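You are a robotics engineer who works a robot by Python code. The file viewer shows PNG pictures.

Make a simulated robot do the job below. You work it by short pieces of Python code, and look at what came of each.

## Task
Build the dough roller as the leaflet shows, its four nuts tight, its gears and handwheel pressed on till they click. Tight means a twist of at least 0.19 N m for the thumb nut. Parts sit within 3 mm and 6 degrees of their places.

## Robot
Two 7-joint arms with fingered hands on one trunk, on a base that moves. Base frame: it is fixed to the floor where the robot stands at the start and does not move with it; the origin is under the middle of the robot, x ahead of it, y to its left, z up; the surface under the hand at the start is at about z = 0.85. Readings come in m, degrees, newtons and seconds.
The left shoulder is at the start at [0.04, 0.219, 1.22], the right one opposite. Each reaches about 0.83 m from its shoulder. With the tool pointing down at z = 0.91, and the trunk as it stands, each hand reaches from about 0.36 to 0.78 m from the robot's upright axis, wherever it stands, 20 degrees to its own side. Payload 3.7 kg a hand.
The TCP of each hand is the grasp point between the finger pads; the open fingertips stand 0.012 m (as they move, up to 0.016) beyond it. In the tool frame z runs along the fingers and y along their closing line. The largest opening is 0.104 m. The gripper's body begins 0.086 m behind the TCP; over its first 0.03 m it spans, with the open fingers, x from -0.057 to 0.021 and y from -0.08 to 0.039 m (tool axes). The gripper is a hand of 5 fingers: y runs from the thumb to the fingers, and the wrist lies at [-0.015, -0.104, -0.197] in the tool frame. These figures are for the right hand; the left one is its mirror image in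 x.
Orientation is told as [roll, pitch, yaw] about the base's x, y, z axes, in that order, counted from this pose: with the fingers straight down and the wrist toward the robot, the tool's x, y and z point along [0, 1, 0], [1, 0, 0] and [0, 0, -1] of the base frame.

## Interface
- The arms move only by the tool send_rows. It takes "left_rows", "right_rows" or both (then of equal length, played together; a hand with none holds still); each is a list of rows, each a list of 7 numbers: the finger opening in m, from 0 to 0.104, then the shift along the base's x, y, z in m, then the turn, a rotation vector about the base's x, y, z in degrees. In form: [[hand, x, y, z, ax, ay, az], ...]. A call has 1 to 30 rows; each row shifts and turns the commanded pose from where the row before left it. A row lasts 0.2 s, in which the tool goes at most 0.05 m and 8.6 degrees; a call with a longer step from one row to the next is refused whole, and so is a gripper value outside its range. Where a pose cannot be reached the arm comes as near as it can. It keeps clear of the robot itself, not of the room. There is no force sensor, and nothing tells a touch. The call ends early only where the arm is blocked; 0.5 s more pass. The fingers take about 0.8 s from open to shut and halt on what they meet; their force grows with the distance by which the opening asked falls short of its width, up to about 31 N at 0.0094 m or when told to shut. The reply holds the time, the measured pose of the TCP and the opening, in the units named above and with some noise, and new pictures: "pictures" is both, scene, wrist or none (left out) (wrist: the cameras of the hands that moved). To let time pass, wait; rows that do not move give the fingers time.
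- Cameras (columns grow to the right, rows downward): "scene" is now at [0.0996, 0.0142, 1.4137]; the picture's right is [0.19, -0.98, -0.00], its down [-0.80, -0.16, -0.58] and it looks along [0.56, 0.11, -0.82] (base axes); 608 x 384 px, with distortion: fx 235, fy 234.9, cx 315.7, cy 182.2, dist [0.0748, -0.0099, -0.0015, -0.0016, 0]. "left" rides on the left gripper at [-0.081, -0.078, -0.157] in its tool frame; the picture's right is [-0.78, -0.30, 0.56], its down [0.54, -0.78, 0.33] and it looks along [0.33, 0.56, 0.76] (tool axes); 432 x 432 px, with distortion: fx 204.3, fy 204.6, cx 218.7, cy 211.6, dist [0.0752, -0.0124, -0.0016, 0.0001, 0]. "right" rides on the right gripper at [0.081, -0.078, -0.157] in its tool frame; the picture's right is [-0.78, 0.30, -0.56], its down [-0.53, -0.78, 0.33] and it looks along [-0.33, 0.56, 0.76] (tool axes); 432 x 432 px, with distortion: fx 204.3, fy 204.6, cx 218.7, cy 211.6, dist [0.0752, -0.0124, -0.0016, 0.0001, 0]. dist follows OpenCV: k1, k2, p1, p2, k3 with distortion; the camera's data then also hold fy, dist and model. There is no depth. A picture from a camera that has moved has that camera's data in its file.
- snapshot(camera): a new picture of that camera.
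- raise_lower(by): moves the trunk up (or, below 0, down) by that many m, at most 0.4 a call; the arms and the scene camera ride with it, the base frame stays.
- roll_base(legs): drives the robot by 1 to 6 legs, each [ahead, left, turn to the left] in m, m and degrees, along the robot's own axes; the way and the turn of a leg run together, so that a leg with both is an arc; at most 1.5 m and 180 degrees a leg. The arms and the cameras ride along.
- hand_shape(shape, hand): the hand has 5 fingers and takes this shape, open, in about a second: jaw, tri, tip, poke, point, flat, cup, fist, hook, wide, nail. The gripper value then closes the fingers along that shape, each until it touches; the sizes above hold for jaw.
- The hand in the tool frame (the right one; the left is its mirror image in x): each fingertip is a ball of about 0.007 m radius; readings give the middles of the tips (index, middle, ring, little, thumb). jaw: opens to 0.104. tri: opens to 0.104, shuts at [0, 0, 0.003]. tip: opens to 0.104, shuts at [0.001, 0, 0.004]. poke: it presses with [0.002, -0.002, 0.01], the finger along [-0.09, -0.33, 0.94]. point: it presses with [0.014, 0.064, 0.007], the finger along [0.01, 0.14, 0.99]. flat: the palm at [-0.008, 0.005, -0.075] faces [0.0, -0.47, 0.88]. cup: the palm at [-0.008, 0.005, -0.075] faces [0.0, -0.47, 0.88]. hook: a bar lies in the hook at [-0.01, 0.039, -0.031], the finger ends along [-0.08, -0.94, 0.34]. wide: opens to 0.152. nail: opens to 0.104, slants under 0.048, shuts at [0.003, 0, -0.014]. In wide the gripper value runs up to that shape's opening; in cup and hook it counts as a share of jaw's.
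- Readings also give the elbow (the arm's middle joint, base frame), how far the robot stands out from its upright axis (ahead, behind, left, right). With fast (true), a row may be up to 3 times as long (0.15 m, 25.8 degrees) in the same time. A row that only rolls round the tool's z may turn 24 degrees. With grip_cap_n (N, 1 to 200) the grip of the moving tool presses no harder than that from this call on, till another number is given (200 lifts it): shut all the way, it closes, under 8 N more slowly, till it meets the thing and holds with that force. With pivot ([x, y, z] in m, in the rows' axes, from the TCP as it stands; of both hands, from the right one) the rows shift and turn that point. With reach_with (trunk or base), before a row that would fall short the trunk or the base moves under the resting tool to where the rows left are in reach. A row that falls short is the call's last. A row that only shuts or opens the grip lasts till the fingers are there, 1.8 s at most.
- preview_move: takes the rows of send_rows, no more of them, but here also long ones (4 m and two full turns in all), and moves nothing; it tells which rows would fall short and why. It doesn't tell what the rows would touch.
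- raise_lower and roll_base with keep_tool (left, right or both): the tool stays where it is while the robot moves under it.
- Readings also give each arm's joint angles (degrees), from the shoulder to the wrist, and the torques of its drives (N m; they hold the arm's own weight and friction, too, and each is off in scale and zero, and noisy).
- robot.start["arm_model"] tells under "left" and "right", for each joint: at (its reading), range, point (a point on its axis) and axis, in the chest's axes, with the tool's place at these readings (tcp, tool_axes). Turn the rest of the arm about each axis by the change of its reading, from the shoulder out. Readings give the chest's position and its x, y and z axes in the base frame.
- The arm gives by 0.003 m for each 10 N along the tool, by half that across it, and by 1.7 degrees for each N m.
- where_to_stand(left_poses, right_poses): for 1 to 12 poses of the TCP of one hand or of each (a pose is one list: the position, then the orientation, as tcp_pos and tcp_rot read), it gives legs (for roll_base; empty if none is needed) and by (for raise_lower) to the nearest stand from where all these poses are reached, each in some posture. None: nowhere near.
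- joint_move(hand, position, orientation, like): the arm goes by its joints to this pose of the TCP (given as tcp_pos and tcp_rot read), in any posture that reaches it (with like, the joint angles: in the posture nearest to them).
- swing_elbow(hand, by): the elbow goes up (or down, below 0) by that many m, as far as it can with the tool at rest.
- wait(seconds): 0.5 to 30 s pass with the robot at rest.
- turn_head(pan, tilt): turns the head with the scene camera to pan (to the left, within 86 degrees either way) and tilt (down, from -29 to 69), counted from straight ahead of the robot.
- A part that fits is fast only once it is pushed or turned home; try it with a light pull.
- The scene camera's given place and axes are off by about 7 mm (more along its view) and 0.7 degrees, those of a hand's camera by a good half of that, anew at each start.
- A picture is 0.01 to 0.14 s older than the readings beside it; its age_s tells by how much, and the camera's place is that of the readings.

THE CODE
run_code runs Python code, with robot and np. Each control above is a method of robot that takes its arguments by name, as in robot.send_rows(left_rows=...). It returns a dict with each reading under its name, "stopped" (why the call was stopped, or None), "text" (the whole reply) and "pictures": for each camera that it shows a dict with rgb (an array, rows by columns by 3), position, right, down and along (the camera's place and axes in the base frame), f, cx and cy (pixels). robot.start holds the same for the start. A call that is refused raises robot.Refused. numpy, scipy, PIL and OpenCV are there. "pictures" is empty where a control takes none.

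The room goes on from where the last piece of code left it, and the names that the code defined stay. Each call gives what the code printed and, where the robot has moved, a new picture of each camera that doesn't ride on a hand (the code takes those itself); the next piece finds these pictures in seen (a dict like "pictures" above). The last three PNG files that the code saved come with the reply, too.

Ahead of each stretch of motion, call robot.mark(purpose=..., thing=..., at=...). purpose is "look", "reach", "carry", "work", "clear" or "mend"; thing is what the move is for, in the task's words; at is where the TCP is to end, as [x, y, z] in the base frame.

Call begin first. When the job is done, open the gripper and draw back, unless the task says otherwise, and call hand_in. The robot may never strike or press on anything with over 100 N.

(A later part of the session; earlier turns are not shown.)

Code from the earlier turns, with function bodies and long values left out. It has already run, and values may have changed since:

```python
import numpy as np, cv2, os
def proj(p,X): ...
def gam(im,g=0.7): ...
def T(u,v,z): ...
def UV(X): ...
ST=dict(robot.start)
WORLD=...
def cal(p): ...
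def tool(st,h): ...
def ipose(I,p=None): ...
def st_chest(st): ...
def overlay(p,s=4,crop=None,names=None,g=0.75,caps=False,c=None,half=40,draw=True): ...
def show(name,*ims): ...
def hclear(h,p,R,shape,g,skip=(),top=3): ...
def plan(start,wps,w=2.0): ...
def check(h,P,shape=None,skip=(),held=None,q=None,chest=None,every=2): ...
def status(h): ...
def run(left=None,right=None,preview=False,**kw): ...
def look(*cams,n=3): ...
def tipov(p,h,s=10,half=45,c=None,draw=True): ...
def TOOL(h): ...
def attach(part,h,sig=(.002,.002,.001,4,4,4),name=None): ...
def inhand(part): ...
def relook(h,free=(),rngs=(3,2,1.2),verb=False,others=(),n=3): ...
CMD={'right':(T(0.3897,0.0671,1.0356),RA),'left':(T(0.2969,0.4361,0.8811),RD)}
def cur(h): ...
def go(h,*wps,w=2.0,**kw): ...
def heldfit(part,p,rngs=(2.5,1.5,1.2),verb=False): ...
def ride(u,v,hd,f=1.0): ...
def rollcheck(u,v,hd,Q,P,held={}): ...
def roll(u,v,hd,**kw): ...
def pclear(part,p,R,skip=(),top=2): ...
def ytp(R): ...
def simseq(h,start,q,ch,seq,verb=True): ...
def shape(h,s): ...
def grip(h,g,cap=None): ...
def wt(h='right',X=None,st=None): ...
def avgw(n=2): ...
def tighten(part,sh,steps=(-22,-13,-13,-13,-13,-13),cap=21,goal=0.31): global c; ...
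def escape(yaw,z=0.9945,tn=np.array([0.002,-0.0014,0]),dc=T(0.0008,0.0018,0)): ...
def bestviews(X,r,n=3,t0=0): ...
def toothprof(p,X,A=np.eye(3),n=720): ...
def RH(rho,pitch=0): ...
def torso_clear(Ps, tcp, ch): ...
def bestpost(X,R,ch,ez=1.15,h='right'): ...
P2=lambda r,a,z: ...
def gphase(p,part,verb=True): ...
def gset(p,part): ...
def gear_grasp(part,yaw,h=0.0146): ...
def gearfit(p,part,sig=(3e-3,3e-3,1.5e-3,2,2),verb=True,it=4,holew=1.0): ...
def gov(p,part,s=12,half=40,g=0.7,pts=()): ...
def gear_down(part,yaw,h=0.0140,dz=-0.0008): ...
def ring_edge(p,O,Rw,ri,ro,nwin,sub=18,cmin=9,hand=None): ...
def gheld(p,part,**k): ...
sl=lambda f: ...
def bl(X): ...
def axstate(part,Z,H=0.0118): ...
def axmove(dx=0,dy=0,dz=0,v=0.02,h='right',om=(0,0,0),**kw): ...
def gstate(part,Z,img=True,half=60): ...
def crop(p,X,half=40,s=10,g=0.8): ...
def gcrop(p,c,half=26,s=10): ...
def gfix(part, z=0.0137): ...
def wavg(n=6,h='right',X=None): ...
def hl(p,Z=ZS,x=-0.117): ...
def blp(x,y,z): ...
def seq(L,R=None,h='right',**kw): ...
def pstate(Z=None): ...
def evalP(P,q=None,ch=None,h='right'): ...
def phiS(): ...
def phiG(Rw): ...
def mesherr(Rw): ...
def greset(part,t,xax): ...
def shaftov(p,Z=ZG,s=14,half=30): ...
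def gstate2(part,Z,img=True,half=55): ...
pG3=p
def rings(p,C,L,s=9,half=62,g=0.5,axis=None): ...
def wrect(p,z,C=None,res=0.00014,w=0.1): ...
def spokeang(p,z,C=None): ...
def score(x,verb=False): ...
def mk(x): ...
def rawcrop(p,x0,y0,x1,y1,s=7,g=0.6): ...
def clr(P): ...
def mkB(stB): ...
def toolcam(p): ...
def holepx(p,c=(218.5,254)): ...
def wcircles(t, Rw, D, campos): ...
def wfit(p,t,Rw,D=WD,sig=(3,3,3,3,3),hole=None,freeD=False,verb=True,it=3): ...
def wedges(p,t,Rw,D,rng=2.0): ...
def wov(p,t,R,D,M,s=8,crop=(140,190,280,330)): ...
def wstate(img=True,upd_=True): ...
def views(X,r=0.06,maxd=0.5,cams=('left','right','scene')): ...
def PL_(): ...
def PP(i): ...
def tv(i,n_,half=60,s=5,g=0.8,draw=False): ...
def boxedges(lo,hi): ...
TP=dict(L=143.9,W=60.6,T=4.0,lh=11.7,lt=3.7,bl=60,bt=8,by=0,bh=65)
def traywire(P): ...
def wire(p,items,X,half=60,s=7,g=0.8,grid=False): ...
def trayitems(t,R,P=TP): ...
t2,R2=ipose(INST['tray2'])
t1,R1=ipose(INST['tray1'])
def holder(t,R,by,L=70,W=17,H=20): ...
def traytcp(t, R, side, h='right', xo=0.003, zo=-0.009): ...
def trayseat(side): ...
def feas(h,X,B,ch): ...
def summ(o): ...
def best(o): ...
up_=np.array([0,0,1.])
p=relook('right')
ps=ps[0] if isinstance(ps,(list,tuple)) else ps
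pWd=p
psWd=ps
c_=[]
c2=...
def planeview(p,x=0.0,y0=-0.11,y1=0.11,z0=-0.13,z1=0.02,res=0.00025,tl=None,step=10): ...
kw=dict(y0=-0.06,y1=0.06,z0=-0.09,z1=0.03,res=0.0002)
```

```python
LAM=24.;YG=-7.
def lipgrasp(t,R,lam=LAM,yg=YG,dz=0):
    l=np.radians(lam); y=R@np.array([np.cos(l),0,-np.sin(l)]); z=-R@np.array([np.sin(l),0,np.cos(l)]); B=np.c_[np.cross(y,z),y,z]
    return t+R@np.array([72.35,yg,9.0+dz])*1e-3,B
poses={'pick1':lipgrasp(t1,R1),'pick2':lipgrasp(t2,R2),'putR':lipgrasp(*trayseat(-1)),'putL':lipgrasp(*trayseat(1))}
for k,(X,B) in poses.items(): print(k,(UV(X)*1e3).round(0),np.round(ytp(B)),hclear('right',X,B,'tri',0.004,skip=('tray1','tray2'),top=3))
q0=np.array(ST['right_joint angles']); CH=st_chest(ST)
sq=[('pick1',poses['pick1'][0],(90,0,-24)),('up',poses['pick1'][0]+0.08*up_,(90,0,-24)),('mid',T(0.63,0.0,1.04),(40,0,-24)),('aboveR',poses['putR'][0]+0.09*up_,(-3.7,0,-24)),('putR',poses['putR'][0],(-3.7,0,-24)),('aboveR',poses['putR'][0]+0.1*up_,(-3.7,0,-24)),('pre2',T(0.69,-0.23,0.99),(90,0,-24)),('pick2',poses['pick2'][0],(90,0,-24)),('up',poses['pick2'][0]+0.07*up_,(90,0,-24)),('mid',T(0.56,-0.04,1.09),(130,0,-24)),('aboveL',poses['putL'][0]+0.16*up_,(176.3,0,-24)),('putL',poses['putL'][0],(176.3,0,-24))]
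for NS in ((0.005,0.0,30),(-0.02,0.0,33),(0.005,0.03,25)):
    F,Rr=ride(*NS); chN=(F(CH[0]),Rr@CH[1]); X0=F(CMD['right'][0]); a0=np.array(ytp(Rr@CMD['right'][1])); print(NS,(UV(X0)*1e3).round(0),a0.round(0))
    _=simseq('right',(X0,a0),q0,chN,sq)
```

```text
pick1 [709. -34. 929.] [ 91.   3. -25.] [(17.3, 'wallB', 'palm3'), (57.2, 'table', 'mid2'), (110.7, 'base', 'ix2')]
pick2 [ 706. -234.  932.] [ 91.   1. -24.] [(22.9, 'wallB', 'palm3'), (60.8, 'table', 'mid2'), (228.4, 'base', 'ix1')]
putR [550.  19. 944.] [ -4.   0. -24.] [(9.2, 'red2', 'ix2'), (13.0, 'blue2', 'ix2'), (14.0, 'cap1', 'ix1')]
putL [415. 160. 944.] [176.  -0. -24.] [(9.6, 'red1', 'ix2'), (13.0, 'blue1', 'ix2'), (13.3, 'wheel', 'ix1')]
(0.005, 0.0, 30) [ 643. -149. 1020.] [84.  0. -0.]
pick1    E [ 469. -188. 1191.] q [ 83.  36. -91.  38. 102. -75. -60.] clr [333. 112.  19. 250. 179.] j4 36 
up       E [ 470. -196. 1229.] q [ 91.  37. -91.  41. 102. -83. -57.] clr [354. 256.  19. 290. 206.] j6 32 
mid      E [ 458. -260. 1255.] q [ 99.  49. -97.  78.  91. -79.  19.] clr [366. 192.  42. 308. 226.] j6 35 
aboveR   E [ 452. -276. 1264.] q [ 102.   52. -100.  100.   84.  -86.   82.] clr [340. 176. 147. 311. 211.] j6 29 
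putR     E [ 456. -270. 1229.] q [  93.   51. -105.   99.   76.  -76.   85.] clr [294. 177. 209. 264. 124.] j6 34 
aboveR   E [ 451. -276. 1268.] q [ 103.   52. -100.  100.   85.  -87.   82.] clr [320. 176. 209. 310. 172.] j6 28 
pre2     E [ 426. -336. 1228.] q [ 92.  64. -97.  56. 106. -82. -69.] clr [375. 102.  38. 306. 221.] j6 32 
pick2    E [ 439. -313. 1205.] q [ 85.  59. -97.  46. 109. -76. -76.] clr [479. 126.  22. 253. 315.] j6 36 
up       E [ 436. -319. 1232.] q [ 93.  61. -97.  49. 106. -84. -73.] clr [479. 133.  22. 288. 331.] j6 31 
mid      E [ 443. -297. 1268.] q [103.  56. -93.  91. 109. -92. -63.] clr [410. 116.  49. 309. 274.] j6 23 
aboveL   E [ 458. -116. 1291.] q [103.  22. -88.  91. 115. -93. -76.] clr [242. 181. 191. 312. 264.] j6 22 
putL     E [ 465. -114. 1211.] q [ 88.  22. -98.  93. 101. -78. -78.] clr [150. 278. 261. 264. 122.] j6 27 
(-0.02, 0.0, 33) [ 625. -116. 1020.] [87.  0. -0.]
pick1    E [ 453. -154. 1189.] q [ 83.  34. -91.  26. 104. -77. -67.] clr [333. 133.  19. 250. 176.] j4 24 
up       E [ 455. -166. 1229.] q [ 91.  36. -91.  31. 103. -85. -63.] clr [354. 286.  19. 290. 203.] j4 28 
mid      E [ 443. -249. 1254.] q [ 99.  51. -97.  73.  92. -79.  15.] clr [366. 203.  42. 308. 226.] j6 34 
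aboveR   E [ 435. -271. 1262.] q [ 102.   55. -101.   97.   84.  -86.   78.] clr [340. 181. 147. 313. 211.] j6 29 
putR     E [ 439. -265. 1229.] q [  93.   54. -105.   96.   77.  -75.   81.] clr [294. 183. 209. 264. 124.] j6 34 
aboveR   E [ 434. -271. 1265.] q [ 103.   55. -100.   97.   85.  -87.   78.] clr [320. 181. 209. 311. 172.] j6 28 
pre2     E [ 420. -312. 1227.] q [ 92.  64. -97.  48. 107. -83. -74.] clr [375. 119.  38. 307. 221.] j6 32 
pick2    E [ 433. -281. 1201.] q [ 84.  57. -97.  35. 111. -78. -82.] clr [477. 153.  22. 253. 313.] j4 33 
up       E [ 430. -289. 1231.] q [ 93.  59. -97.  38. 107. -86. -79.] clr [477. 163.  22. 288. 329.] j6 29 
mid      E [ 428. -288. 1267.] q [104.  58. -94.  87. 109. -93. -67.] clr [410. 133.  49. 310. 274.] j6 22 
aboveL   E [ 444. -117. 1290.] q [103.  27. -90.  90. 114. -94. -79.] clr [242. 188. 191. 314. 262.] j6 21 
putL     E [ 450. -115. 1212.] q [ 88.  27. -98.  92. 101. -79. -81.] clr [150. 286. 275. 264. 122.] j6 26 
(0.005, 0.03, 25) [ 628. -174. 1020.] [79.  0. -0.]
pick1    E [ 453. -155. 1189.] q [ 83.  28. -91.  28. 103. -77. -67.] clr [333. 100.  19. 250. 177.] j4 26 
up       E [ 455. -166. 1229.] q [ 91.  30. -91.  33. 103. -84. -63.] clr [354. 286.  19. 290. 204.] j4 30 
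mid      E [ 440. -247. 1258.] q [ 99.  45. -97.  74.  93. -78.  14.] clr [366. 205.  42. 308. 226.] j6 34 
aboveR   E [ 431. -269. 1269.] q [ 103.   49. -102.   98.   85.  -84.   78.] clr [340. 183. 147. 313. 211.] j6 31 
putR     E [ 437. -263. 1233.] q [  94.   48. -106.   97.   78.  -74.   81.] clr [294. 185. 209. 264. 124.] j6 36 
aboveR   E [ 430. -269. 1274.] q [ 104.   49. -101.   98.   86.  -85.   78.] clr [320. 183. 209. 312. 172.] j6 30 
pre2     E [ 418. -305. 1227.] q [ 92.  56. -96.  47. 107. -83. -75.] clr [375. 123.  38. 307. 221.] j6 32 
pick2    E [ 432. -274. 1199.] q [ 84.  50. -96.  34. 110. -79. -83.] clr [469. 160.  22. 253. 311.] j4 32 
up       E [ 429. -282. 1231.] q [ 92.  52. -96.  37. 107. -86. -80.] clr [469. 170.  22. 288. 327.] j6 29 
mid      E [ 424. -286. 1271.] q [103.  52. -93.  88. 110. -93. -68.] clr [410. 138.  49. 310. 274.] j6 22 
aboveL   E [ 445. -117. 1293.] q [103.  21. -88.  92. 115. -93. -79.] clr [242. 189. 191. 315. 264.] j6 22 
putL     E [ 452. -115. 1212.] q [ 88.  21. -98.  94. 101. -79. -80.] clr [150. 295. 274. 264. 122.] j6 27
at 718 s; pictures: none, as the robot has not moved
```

```python
NS=(0.005,0.0,30)
shape('right','tri')
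ch=rollcheck(*NS,dict(left=np.array(ST['left_joint angles']),right=np.array(ST['right_joint angles'])),dict(left=cur('left'),right=cur('right')))
```

```text
right uvz [ 435.9 -139.2 1018.7] rpy [ 0.1  0.  75.9] gap 0.0958 E [ 144. -337. 1218.] q [83.2, 76.5, -82.7, 78.0, 119.2, -68.9, -58.8] t 718.8
l [ 284.  345. 1192.] [245. 768. 562. 301.] [(66.7, 'leaflet', 'mid2')] r [ 434. -138. 1020.] [504. 112. 321. 301.] [(137.4, 'cap2', 'ix2')]
l [ 312.  336. 1192.] [237. 744. 535. 312.] [(69.4, 'leaflet', 'mid2')] r [ 475. -143. 1020.] [494.  99. 276. 298.] [(143.2, 'cap1', 'mid2')]
l [ 340.  327. 1192.] [231. 721. 508. 323.] [(72.6, 'leaflet', 'mid2')] r [ 517. -147. 1020.] [487.  87. 232. 297.] [(133.1, 'nutB', 'mid2')]
l [ 368.  319. 1192.] [225. 699. 480. 333.] [(75.9, 'leaflet', 'mid2')] r [ 558. -150. 1020.] [482.  77. 187. 297.] [(124.8, 'tray1', 'mid2')]
l [ 396.  312. 1192.] [219. 678. 452. 342.] [(79.2, 'leaflet', 'mid2')] r [ 600. -151. 1020.] [480.  68. 142. 297.] [(100.1, 'tray1', 'mid2')]
l [ 425.  306. 1192.] [213. 658. 424. 350.] [(82.2, 'leaflet', 'mid2')] r [ 642. -151. 1020.] [479.  60.  97. 297.] [(84.4, 'tray2', 'thb2')]
at 719 s; pictures: scene
```

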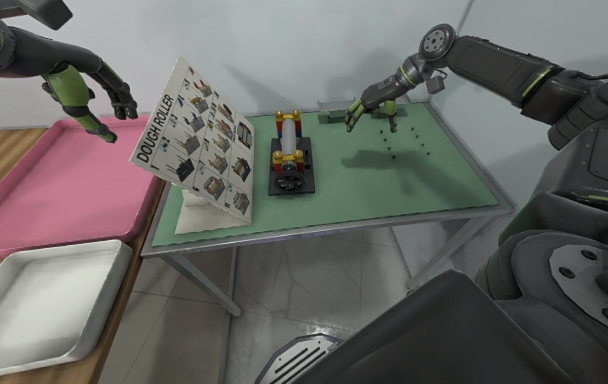

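```python
import inspect
status()
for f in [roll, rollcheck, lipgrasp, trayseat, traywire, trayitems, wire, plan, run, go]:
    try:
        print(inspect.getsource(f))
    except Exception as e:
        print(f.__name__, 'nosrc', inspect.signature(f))
print(TP)
print(poses.keys())
```

```text
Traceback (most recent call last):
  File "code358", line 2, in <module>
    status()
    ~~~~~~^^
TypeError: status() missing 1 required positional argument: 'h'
at 719 s; pictures: none, as the robot has not moved
```

```python
status('right')
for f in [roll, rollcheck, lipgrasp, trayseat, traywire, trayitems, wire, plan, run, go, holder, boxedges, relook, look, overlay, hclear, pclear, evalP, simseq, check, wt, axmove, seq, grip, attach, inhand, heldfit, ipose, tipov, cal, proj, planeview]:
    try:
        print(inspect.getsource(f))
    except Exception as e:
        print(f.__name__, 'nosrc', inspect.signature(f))
print(TP)
print(poses.keys())
```

```text
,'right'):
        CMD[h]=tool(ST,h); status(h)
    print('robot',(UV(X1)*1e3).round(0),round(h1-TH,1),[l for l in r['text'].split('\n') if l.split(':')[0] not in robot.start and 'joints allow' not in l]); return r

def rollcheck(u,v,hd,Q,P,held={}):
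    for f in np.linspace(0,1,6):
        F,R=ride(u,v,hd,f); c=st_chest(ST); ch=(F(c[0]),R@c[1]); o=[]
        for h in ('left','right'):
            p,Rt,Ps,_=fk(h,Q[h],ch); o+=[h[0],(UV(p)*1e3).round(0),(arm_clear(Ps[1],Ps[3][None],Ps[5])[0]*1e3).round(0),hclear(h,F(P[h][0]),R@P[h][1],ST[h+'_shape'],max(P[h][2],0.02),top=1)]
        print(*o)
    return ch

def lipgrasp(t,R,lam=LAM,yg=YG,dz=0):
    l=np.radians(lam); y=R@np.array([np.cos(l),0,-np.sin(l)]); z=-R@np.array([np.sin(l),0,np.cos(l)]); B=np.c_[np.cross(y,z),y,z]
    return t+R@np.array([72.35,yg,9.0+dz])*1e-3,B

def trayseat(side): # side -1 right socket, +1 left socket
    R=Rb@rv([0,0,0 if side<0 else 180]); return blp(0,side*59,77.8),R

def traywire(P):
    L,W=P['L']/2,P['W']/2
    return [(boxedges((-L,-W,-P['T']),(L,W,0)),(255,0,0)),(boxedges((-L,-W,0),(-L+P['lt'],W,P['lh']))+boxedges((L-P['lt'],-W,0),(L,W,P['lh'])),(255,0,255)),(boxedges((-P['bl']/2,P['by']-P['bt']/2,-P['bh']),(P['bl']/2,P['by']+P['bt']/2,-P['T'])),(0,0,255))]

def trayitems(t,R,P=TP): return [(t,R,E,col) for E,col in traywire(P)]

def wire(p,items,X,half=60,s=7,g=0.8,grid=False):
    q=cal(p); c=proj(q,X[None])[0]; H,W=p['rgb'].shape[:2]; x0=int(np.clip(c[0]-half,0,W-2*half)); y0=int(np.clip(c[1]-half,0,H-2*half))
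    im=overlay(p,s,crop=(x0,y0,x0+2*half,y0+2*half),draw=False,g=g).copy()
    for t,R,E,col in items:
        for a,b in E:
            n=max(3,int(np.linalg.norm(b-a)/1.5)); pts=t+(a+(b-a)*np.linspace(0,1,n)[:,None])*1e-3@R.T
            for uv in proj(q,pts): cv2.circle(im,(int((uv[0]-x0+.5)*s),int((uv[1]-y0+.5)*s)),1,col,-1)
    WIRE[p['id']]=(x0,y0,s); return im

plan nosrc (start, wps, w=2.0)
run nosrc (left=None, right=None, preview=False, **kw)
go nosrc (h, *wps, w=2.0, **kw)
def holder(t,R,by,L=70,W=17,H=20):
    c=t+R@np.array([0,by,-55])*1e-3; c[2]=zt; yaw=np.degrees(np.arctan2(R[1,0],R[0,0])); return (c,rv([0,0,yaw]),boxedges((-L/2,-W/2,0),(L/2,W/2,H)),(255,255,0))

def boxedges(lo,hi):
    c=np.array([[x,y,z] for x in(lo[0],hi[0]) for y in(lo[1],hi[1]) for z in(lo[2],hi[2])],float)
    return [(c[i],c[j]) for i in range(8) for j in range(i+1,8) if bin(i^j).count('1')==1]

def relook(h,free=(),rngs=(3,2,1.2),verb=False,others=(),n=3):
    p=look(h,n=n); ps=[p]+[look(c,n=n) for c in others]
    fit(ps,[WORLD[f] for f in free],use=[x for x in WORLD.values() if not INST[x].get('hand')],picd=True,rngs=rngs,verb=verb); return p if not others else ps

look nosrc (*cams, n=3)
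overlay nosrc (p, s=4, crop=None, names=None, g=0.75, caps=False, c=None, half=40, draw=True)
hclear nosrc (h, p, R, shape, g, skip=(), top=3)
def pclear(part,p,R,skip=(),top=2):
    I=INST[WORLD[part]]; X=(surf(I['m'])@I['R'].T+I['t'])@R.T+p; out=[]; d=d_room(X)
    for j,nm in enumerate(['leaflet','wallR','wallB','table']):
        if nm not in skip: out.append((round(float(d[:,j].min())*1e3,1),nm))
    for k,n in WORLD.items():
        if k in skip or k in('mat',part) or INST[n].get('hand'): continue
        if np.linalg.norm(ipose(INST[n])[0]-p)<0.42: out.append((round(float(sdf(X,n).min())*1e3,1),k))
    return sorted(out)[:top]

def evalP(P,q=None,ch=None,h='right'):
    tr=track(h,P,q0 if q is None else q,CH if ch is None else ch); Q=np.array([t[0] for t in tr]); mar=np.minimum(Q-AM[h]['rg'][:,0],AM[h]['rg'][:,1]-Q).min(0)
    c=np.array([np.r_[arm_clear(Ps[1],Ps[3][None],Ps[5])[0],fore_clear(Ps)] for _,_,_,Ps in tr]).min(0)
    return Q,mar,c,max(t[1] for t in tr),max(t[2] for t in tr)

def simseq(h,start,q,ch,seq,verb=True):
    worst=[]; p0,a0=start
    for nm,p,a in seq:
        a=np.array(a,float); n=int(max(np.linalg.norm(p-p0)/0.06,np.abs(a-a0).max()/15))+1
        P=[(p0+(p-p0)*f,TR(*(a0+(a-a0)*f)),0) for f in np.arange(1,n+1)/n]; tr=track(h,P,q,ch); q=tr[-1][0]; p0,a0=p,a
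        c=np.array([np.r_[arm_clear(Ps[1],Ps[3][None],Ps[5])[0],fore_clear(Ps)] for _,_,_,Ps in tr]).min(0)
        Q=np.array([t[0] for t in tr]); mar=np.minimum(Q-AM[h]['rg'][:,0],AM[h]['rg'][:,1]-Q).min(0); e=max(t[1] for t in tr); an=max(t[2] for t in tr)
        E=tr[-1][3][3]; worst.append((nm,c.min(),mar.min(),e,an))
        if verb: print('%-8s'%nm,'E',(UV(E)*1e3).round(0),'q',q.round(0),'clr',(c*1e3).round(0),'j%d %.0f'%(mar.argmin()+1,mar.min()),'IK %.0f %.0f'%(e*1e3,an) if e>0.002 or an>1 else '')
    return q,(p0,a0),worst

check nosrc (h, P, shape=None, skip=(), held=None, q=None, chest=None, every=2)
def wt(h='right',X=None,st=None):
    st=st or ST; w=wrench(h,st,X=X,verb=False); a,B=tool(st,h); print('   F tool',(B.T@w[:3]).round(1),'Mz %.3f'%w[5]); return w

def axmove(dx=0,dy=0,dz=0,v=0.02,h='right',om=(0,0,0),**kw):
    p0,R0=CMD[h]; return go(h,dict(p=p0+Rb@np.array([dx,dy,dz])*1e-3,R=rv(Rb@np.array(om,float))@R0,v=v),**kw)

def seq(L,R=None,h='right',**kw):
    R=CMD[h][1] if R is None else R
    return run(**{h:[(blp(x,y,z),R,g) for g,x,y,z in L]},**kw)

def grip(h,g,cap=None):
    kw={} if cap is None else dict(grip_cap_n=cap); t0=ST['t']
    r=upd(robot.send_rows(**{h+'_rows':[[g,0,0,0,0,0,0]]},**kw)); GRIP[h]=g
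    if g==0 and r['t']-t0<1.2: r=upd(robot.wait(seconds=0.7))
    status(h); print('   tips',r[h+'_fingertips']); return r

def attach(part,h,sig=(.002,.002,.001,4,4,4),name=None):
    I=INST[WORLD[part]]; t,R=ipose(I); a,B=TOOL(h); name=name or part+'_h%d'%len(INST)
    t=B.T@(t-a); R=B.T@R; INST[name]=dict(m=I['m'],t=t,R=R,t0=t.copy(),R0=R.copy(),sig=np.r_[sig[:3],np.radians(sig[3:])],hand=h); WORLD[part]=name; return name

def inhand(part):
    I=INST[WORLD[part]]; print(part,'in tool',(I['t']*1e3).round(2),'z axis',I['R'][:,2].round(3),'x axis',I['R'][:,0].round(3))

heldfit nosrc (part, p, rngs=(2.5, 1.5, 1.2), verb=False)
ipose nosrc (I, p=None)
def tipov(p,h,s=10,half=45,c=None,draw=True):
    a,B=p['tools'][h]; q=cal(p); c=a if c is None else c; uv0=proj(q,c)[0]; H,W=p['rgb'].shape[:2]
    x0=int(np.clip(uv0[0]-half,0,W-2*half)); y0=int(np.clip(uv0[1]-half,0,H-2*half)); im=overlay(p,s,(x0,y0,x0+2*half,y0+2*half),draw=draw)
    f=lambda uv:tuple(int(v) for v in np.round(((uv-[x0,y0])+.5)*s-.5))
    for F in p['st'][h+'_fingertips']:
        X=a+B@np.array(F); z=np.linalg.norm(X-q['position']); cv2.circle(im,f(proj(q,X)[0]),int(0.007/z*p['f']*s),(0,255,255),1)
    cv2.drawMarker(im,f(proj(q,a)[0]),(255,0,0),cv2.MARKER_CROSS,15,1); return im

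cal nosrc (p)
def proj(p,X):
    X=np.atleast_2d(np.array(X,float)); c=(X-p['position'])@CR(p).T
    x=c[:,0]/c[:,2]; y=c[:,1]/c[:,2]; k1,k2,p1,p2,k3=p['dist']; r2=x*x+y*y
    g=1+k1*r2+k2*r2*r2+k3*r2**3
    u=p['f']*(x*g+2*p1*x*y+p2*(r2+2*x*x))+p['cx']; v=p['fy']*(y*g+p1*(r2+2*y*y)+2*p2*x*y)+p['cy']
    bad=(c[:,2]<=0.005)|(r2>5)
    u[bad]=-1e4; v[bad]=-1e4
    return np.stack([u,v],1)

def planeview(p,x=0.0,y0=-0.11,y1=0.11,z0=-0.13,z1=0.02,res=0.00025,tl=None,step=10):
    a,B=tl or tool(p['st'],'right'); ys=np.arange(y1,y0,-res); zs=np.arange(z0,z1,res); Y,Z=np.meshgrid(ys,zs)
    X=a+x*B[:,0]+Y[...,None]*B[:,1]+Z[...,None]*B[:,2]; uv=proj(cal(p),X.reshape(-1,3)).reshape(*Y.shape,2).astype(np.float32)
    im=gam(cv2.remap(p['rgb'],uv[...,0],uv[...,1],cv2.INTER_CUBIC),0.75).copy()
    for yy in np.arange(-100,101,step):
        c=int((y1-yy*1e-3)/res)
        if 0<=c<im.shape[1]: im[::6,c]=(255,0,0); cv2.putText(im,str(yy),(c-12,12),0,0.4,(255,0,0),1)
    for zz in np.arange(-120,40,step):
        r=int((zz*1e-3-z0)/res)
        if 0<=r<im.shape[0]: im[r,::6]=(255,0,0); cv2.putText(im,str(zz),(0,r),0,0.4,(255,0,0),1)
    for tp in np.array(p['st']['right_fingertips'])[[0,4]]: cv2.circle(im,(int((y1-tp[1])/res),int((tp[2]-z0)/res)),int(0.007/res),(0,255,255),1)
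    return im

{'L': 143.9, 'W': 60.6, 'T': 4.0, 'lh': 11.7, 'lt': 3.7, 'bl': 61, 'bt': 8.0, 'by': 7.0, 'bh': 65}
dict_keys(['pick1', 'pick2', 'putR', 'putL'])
at 719 s; pictures: none, as the robot has not moved
```

```python
p=look('scene'); 
im=overlay(p,3,draw=False); show('scene.png',im)
print(WORLD)
```

```text
{'spA': 'spA_s26', 'gearG': 'gearG_s60', 'base': 'base', 'tray1': 'tray1', 'tray2': 'tray2', 'wheel': 'wheel_s62', 'mat': 'mat', 'spD': 'spD_s28', 'spB': 'spB_s29', 'spC': 'spC_s31', 'blue2': 'blue2_s33', 'blue1': 'blue1_s35', 'gold': 'gold_s37', 'red2': 'red2_s39', 'red1': 'red1_s41', 'silver': 'silver_s43', 'cap2': 'cap2_s45', 'cap1': 'cap1_s48', 'nutC': 'nutC_s50', 'nutA': 'nutA_s52', 'nutB': 'nutB_s54', 'nutD': 'nutD_s56', 'gearS': 'gearS_s58'}
at 719 s; pictures: scene.png
```

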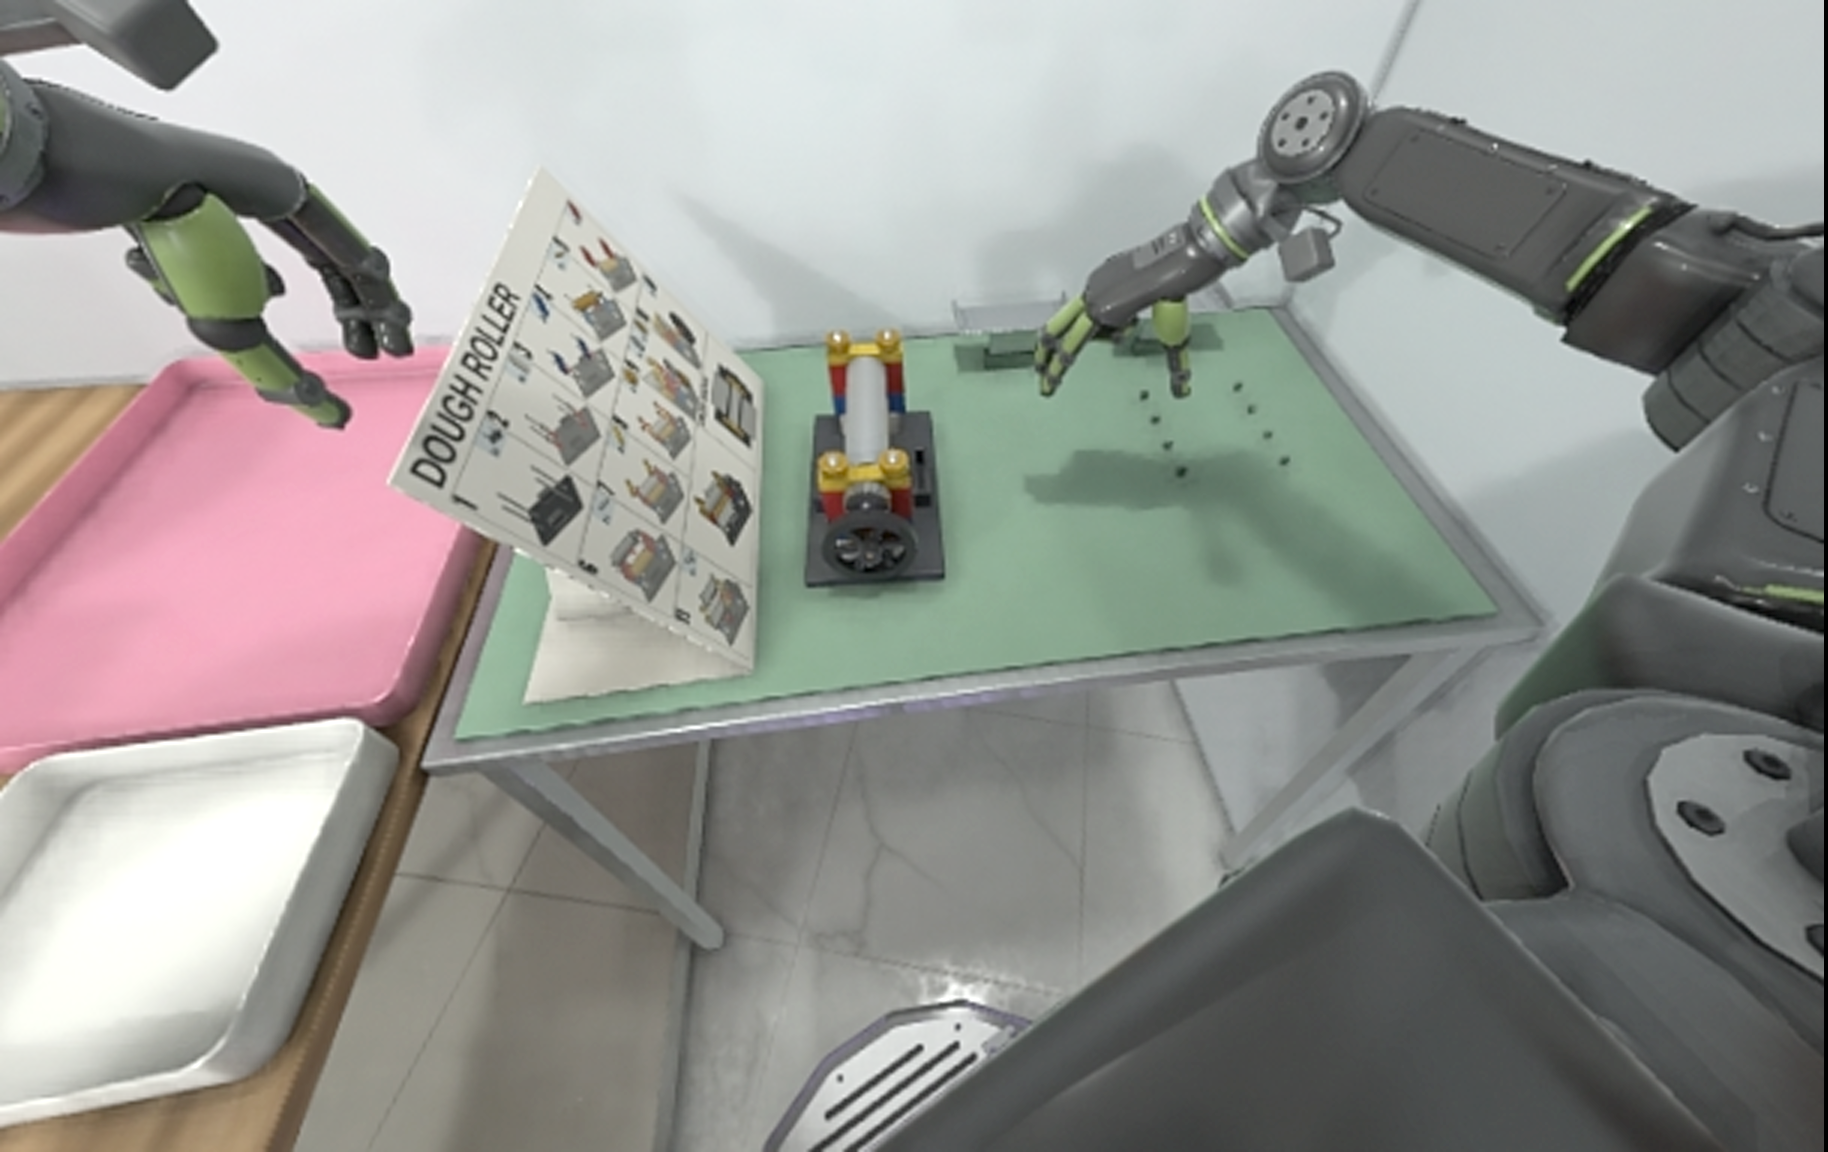

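```python
robot.mark(purpose='reach',thing='first tray',at=[float(x) for x in lipgrasp(t1,R1)[0]])
r=roll(0.005,0.0,30)
print(ST['stopped'] if 'stopped' in ST else None)
pr=look('right'); ps=look('scene')
show('r.png',overlay(pr,3,draw=False)); show('s.png',overlay(ps,3,draw=False))
```

```text
left uvz [ 426.4  299.8 1191.9] rpy [-0.1  0.1  5.2] gap 0.0406 E [  67.  455. 1355.] q [118.4, 33.0, -97.2, 97.7, 90.1, -67.0, 43.6] t 721.2
right uvz [ 644.4 -158.5 1017.6] rpy [ 0.   0.  84.2] gap 0.1016 E [ 383. -398. 1218.] q [83.2, 76.5, -82.7, 78.1, 119.1, -68.9, -58.7] t 721.2
robot [ 7. -8.  0.] 29.8 []
None
at 721 s; pictures: scene, r.png, s.png
```

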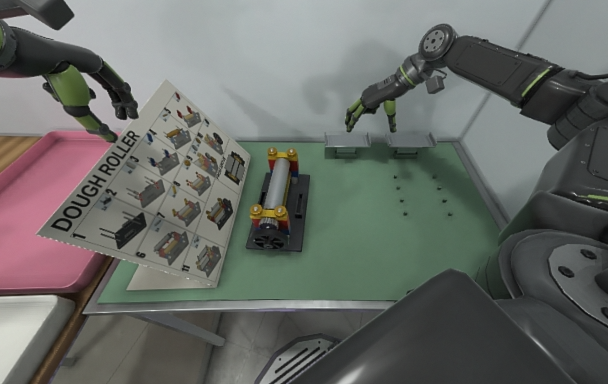

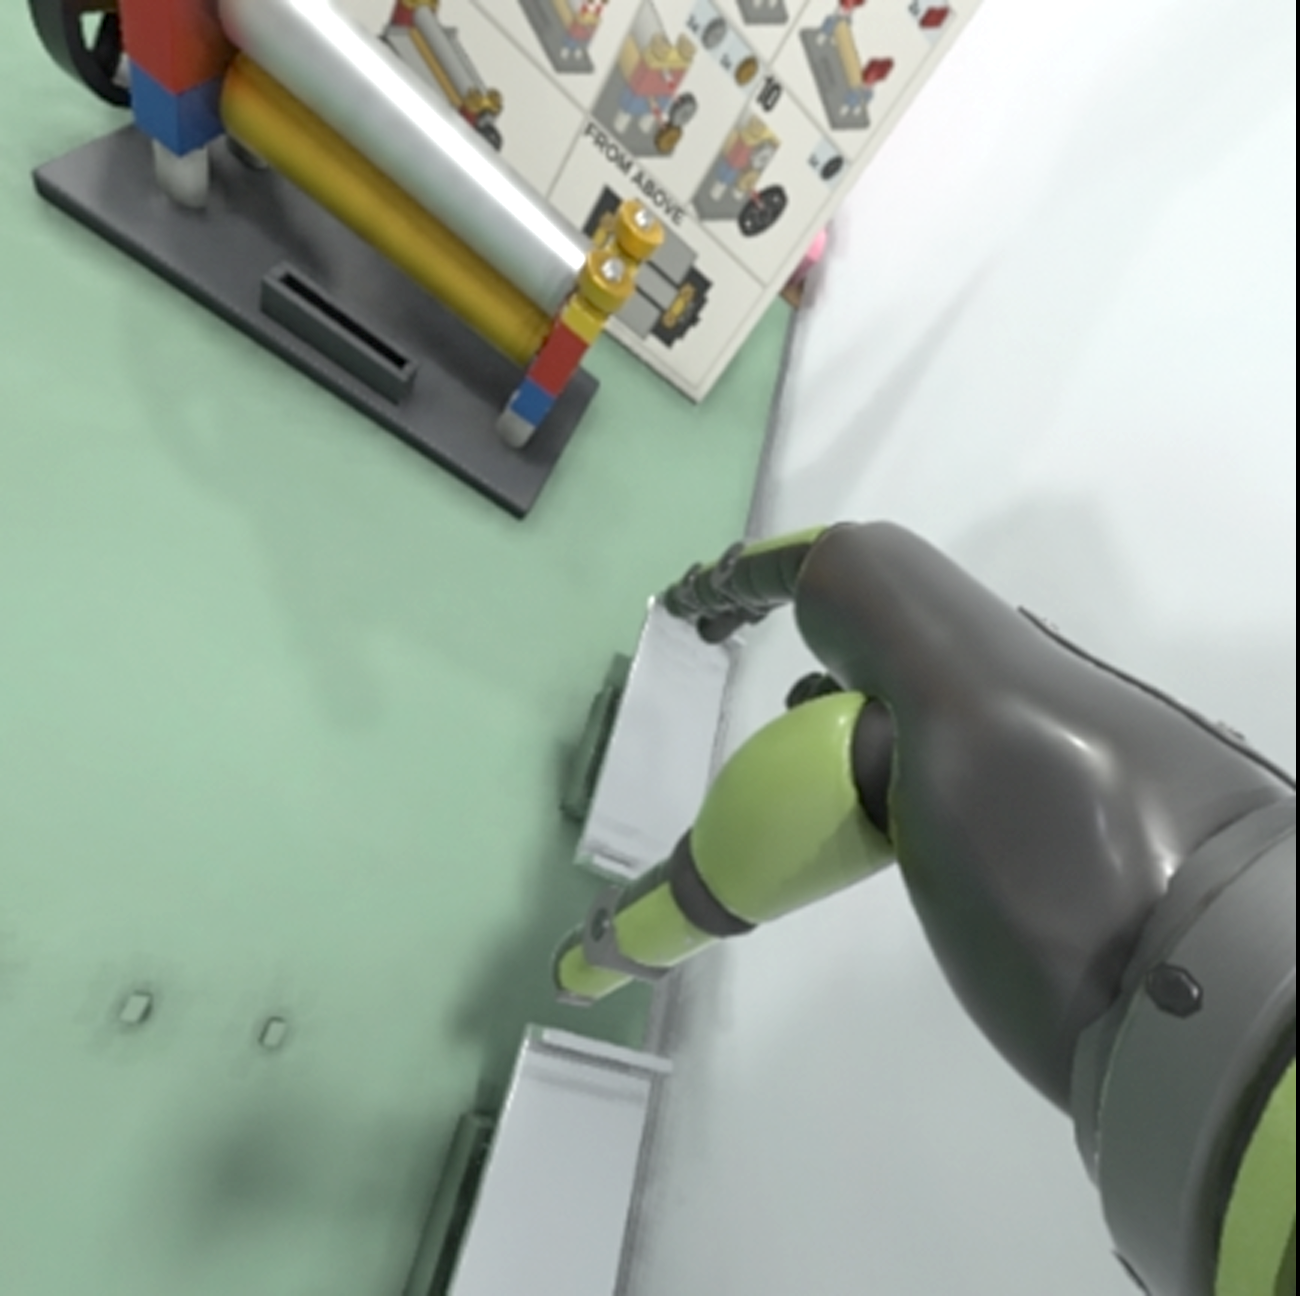

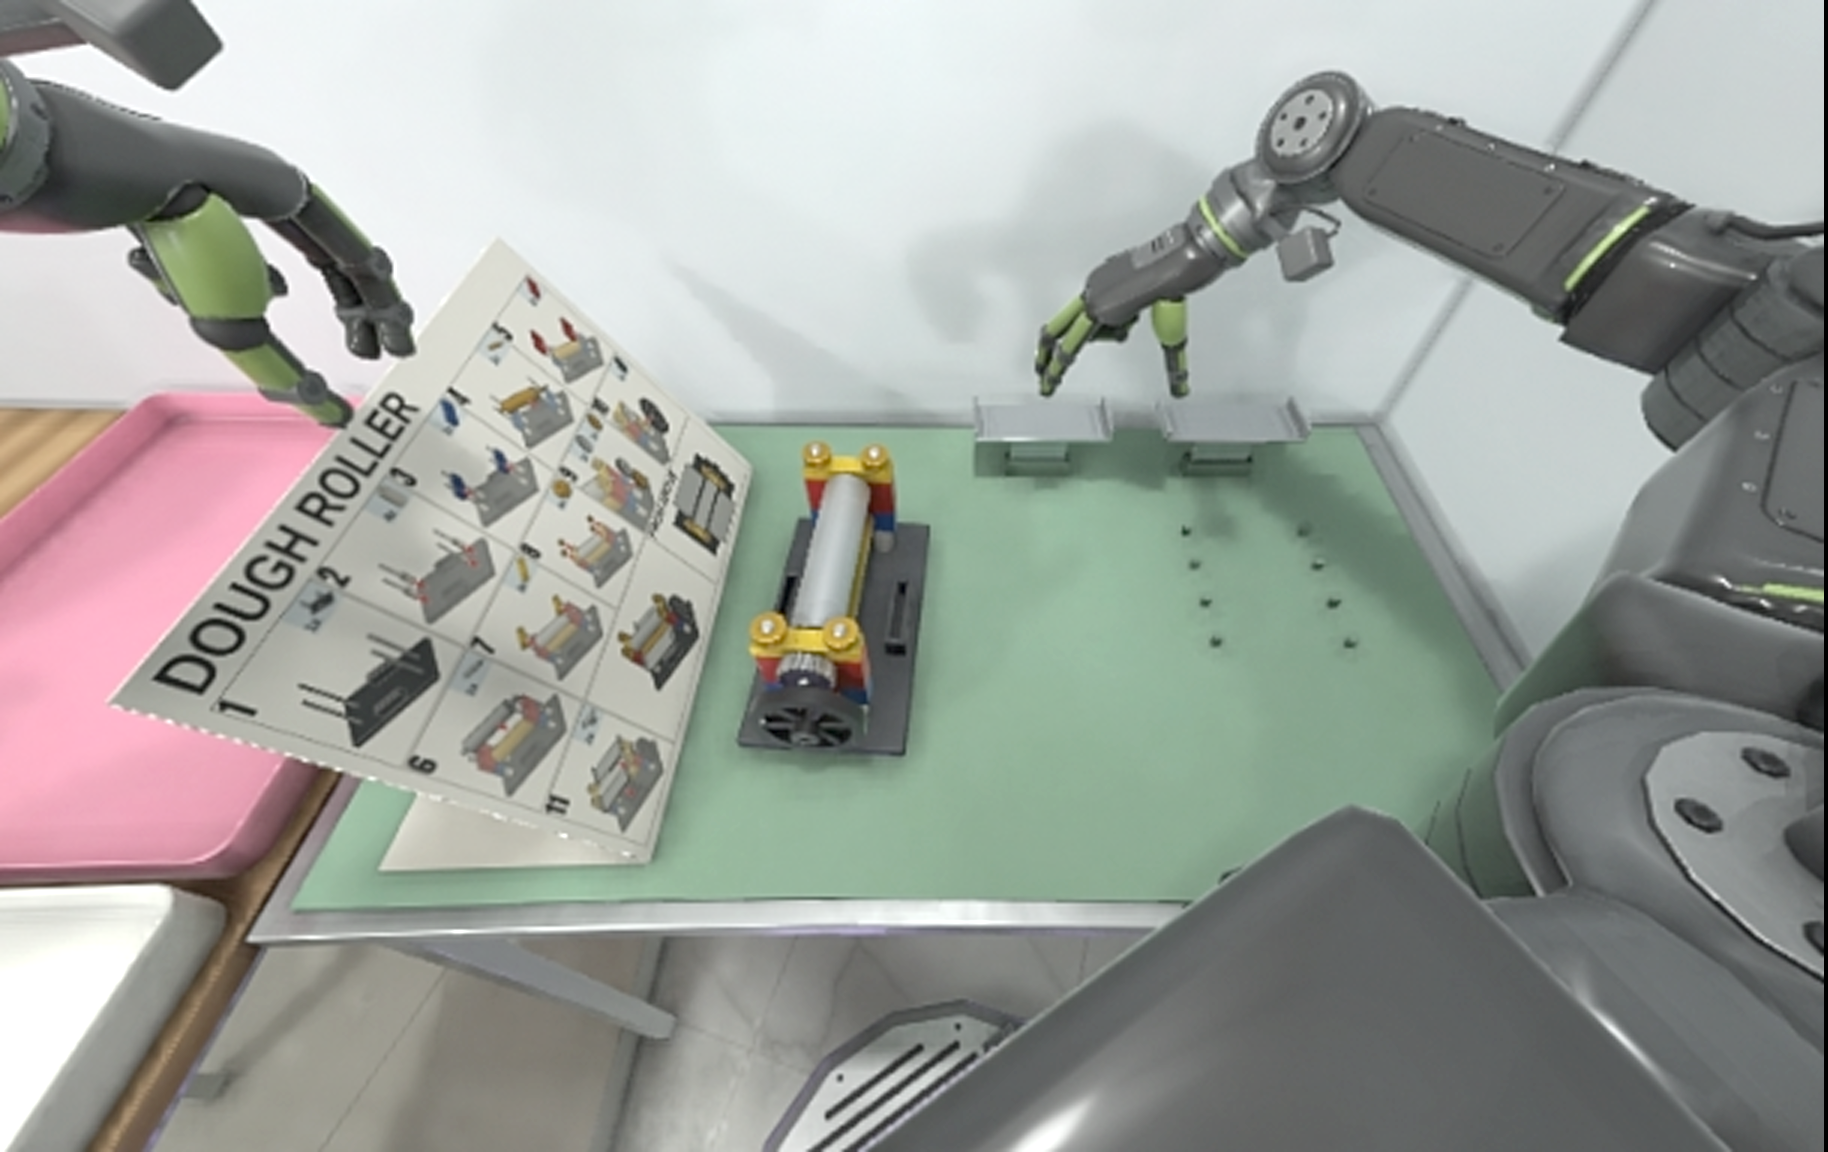

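```python
its=trayitems(t1,R1)+trayitems(t2,R2)+[holder(t1,R1,7),holder(t2,R2,7)]
a=wire(pr,its,t1,half=75,s=6); b=wire(pr,its,t2+np.array([0,0.05,0]),half=75,s=6)
show('a.png',a,b)
show('b.png',overlay(pr,5,crop=(0,0,230,190)))
show('c.png',wire(ps,its,(t1+t2)/2,half=65,s=12))
```

```text
at 721 s; pictures: a.png, b.png, c.png
```

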